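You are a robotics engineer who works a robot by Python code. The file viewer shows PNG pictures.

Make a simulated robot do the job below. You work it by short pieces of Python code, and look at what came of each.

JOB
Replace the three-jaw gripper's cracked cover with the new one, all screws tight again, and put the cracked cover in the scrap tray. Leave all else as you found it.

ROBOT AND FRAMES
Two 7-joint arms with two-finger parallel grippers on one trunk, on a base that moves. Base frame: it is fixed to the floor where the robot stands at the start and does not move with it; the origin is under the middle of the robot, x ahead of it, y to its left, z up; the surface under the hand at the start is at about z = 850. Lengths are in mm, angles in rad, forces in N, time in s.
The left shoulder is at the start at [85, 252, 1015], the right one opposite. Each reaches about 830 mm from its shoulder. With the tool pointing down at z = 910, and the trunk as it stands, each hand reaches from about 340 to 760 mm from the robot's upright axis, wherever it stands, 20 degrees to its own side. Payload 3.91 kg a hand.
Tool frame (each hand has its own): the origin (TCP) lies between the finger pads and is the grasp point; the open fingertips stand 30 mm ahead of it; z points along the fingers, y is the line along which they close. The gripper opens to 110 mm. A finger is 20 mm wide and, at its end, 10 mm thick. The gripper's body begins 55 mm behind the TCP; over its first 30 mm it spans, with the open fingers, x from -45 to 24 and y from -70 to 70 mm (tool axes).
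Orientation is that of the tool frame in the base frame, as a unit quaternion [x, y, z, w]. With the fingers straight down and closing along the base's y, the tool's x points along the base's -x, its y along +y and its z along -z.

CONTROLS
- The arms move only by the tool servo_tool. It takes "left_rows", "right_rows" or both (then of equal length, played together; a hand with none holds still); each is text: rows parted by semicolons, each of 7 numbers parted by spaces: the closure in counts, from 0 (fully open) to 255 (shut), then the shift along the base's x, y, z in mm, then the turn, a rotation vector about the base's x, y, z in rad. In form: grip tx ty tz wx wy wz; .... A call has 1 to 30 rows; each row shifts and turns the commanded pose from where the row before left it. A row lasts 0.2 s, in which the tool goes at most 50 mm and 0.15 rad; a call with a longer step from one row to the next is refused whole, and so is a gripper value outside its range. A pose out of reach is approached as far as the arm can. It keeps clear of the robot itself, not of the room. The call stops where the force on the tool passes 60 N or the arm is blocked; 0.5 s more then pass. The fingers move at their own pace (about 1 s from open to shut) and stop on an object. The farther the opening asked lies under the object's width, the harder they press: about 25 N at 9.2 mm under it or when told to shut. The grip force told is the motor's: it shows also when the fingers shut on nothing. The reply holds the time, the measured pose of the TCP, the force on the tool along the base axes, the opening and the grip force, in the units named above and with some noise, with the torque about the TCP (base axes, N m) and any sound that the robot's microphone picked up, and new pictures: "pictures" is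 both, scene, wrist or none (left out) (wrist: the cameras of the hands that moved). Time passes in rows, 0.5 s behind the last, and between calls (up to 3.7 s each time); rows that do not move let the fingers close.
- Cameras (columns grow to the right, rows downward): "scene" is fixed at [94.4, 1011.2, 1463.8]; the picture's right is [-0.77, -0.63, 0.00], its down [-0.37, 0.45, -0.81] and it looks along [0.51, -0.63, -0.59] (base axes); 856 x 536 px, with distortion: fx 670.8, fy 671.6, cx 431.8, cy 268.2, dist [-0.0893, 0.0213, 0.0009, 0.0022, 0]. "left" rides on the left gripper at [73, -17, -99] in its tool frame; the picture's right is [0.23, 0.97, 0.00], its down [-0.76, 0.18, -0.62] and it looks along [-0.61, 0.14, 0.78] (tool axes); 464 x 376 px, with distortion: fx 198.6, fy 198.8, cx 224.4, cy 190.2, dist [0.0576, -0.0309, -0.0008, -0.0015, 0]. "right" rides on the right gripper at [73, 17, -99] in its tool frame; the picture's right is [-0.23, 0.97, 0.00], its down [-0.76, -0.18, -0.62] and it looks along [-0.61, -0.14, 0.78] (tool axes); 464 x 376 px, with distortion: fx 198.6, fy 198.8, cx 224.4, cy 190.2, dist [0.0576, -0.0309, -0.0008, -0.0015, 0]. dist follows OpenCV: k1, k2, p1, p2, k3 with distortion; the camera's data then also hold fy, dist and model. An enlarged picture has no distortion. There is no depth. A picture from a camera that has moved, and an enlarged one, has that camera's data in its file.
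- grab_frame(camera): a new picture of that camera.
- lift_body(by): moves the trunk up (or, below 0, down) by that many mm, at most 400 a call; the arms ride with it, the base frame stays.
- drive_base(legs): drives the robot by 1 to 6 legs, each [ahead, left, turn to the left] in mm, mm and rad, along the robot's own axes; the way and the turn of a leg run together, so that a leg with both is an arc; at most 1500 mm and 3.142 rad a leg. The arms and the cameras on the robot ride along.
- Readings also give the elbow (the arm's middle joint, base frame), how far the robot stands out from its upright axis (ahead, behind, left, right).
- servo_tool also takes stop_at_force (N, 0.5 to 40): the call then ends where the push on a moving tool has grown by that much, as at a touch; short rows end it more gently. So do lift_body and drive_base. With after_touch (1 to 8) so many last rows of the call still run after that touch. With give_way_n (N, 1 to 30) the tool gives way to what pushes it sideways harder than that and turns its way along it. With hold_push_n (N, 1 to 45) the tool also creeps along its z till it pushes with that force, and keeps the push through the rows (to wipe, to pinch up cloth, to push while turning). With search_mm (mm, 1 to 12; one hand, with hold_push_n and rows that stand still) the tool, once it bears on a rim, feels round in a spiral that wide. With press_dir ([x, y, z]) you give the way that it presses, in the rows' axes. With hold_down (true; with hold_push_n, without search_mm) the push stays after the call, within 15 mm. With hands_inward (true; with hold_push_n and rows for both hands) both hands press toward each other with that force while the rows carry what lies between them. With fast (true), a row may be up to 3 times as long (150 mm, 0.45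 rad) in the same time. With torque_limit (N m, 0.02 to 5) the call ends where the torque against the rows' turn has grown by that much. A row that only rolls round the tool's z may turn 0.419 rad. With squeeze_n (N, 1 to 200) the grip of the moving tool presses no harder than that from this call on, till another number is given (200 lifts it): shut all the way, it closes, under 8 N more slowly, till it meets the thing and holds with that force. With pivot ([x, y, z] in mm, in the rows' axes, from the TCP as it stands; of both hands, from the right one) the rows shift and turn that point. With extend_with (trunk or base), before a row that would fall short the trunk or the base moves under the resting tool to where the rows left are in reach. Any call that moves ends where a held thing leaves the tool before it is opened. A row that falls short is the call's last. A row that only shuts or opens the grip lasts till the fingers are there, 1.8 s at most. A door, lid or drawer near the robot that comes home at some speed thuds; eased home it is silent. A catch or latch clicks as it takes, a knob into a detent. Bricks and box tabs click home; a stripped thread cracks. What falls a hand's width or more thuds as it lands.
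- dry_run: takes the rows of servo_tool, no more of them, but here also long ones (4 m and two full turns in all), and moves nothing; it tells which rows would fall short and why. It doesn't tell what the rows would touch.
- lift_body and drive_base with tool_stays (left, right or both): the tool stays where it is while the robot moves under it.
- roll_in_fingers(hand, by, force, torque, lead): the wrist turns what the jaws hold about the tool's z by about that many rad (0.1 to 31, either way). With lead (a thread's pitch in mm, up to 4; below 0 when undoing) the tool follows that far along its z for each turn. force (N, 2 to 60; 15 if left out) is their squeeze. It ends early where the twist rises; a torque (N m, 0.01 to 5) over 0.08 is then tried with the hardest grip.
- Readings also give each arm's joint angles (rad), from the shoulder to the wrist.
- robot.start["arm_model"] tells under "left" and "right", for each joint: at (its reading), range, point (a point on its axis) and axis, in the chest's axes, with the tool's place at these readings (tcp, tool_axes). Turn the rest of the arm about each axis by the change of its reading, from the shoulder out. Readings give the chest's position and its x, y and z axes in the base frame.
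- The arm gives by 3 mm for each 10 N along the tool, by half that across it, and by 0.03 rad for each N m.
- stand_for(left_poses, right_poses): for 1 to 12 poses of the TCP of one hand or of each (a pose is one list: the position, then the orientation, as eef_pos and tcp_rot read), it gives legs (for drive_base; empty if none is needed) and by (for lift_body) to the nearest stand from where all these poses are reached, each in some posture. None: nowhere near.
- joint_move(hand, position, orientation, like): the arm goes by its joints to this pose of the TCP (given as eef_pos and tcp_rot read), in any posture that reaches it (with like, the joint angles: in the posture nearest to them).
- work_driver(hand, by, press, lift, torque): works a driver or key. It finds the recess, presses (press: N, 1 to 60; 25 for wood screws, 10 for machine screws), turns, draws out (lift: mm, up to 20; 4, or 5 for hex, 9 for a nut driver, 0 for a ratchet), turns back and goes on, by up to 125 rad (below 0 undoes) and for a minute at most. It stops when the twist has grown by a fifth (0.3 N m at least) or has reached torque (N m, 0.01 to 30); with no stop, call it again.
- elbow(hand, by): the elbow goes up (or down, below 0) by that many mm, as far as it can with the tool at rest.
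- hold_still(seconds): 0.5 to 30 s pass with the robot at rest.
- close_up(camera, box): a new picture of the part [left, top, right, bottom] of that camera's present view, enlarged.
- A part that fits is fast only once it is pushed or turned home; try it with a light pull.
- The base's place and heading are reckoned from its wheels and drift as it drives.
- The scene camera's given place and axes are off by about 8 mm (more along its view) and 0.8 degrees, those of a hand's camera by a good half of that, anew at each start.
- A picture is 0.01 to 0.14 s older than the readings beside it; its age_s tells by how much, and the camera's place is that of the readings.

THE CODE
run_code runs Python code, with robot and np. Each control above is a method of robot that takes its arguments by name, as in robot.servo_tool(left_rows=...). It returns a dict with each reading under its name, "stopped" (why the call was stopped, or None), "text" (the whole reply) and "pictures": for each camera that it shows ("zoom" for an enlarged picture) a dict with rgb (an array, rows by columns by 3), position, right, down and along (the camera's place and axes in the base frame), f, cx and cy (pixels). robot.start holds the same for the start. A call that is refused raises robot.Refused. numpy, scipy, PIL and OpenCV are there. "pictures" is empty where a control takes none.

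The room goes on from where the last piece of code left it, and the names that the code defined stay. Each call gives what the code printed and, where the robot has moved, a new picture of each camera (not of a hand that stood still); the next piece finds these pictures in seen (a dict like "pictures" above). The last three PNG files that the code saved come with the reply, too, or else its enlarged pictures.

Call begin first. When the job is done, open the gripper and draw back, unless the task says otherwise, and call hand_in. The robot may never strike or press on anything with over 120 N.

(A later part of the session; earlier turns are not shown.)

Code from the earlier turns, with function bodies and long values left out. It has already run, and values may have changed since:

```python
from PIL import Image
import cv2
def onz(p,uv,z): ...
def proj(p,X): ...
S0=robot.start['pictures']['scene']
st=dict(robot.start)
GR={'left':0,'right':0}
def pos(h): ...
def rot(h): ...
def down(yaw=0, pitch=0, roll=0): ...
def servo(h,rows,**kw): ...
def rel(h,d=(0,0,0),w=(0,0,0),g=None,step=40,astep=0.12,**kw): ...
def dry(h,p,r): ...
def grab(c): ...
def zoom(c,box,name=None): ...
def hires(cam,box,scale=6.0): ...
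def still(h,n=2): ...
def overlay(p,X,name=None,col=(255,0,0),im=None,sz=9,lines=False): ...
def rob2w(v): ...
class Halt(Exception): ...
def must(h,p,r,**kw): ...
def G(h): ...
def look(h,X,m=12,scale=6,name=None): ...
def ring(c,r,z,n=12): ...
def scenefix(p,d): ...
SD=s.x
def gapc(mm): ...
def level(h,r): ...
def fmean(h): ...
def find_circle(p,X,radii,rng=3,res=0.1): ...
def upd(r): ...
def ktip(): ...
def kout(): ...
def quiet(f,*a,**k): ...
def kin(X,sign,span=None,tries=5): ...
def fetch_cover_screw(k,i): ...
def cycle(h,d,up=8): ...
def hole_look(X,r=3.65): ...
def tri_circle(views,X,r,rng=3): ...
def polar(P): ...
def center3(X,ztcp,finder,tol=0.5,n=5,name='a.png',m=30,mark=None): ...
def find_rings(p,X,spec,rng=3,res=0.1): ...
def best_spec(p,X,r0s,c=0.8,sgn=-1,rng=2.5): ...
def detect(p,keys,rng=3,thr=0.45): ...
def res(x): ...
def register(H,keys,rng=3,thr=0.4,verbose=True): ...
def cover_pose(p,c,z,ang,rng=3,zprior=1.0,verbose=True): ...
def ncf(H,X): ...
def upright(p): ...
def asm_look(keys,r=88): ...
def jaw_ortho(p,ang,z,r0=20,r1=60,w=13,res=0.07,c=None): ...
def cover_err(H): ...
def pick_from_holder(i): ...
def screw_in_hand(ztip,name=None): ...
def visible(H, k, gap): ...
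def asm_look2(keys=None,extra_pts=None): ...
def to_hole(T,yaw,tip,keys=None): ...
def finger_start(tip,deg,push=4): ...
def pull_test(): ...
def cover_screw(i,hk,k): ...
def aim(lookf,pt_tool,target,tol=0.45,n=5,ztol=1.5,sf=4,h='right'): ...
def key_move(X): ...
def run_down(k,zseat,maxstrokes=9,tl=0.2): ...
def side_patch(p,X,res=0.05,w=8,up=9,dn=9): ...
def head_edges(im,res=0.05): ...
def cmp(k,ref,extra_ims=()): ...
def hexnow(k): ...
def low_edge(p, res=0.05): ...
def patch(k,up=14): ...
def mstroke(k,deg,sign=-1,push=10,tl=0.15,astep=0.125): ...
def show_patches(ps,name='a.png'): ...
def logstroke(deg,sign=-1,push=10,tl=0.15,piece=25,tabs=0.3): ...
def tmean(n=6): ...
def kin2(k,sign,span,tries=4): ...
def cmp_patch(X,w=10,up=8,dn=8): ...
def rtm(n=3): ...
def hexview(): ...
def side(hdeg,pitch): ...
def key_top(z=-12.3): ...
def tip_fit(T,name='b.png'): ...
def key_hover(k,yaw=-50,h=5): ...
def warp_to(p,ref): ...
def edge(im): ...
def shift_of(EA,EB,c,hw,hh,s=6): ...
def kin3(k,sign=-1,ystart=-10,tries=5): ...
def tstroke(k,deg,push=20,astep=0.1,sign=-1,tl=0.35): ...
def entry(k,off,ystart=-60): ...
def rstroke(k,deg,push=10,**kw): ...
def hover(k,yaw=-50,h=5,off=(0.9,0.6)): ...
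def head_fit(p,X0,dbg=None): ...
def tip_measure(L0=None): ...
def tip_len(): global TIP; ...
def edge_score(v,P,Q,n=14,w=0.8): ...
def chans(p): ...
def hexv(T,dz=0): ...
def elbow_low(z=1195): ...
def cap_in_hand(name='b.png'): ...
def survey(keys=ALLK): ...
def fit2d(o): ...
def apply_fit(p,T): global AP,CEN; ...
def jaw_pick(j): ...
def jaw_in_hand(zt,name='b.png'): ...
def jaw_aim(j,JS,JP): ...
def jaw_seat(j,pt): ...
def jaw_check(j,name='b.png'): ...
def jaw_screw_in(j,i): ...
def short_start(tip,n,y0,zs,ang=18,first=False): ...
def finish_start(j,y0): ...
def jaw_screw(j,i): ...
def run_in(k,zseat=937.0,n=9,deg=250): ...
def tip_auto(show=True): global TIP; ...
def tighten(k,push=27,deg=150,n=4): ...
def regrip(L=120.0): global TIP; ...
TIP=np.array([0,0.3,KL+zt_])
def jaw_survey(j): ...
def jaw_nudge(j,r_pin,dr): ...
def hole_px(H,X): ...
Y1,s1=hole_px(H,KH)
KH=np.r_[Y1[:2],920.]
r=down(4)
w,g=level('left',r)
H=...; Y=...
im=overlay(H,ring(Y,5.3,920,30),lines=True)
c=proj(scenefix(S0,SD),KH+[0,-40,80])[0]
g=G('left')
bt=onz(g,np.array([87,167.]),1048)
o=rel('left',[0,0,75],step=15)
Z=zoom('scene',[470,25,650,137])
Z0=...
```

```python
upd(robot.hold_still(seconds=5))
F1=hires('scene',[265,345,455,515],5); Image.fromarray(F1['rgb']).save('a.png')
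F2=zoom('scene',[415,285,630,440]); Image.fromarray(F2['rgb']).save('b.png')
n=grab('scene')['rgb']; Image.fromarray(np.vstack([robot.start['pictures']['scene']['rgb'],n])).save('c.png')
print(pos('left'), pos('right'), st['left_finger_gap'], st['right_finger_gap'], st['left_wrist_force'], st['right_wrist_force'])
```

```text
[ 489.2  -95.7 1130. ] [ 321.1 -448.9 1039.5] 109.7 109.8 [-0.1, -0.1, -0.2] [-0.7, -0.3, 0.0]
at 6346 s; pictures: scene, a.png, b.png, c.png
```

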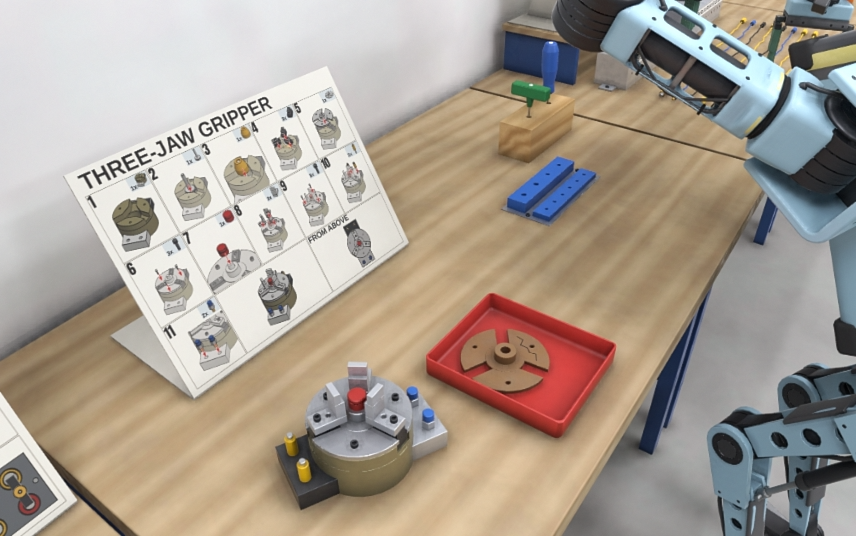

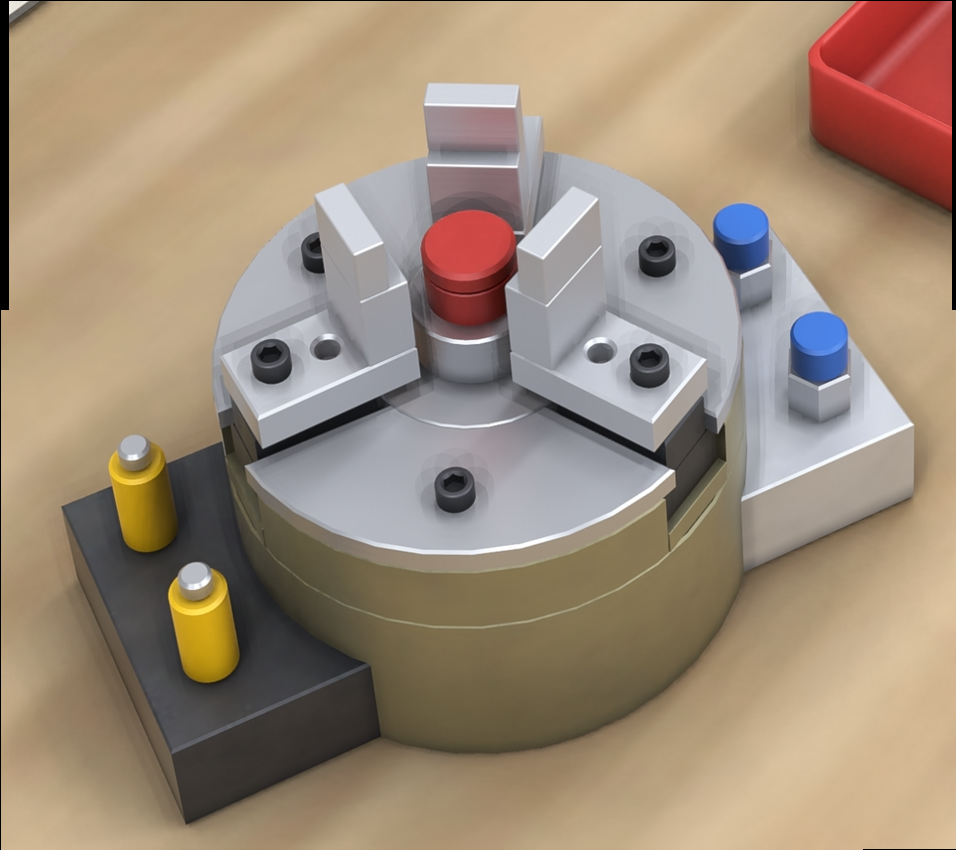

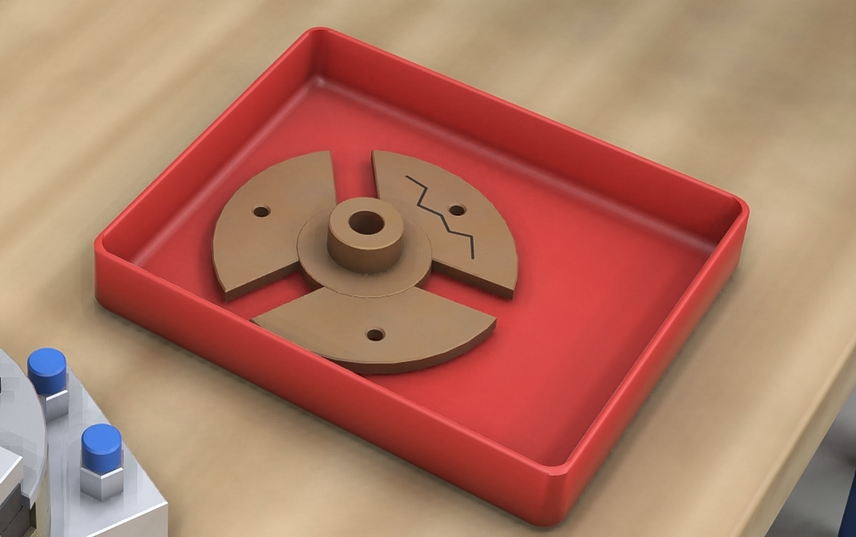

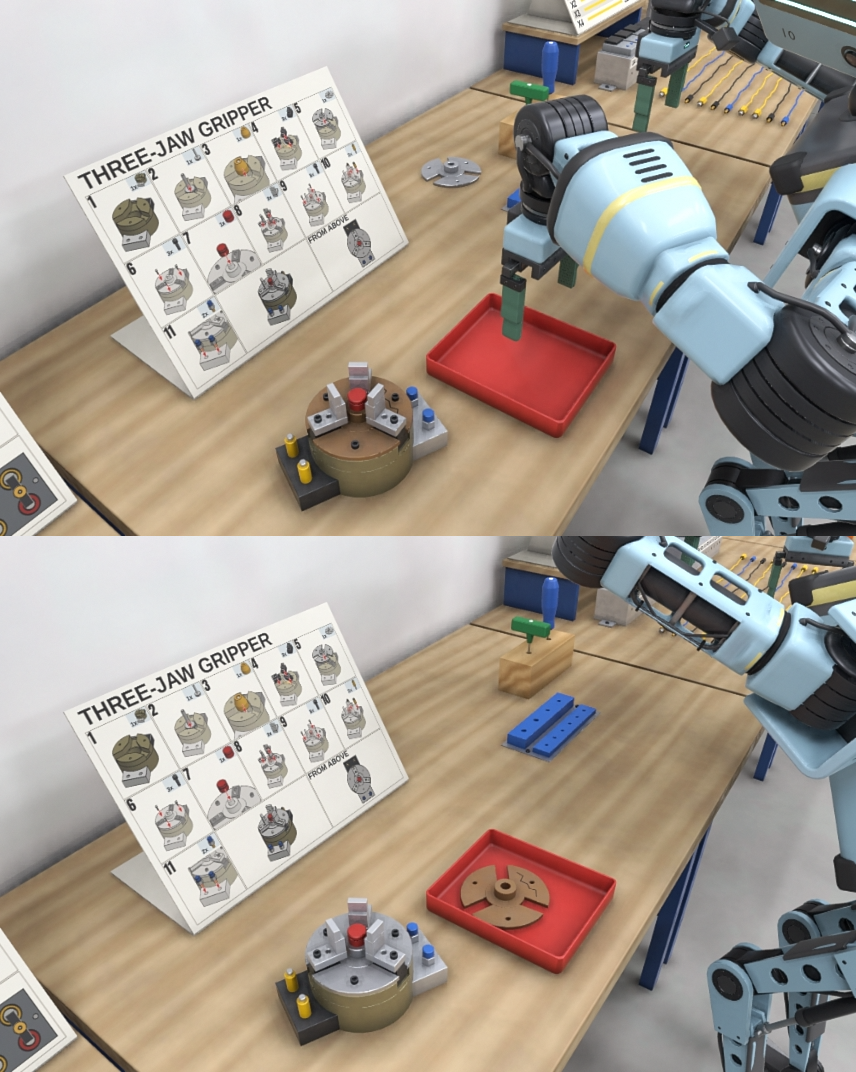

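Request:
hand_in()

```text
Handed in.
```

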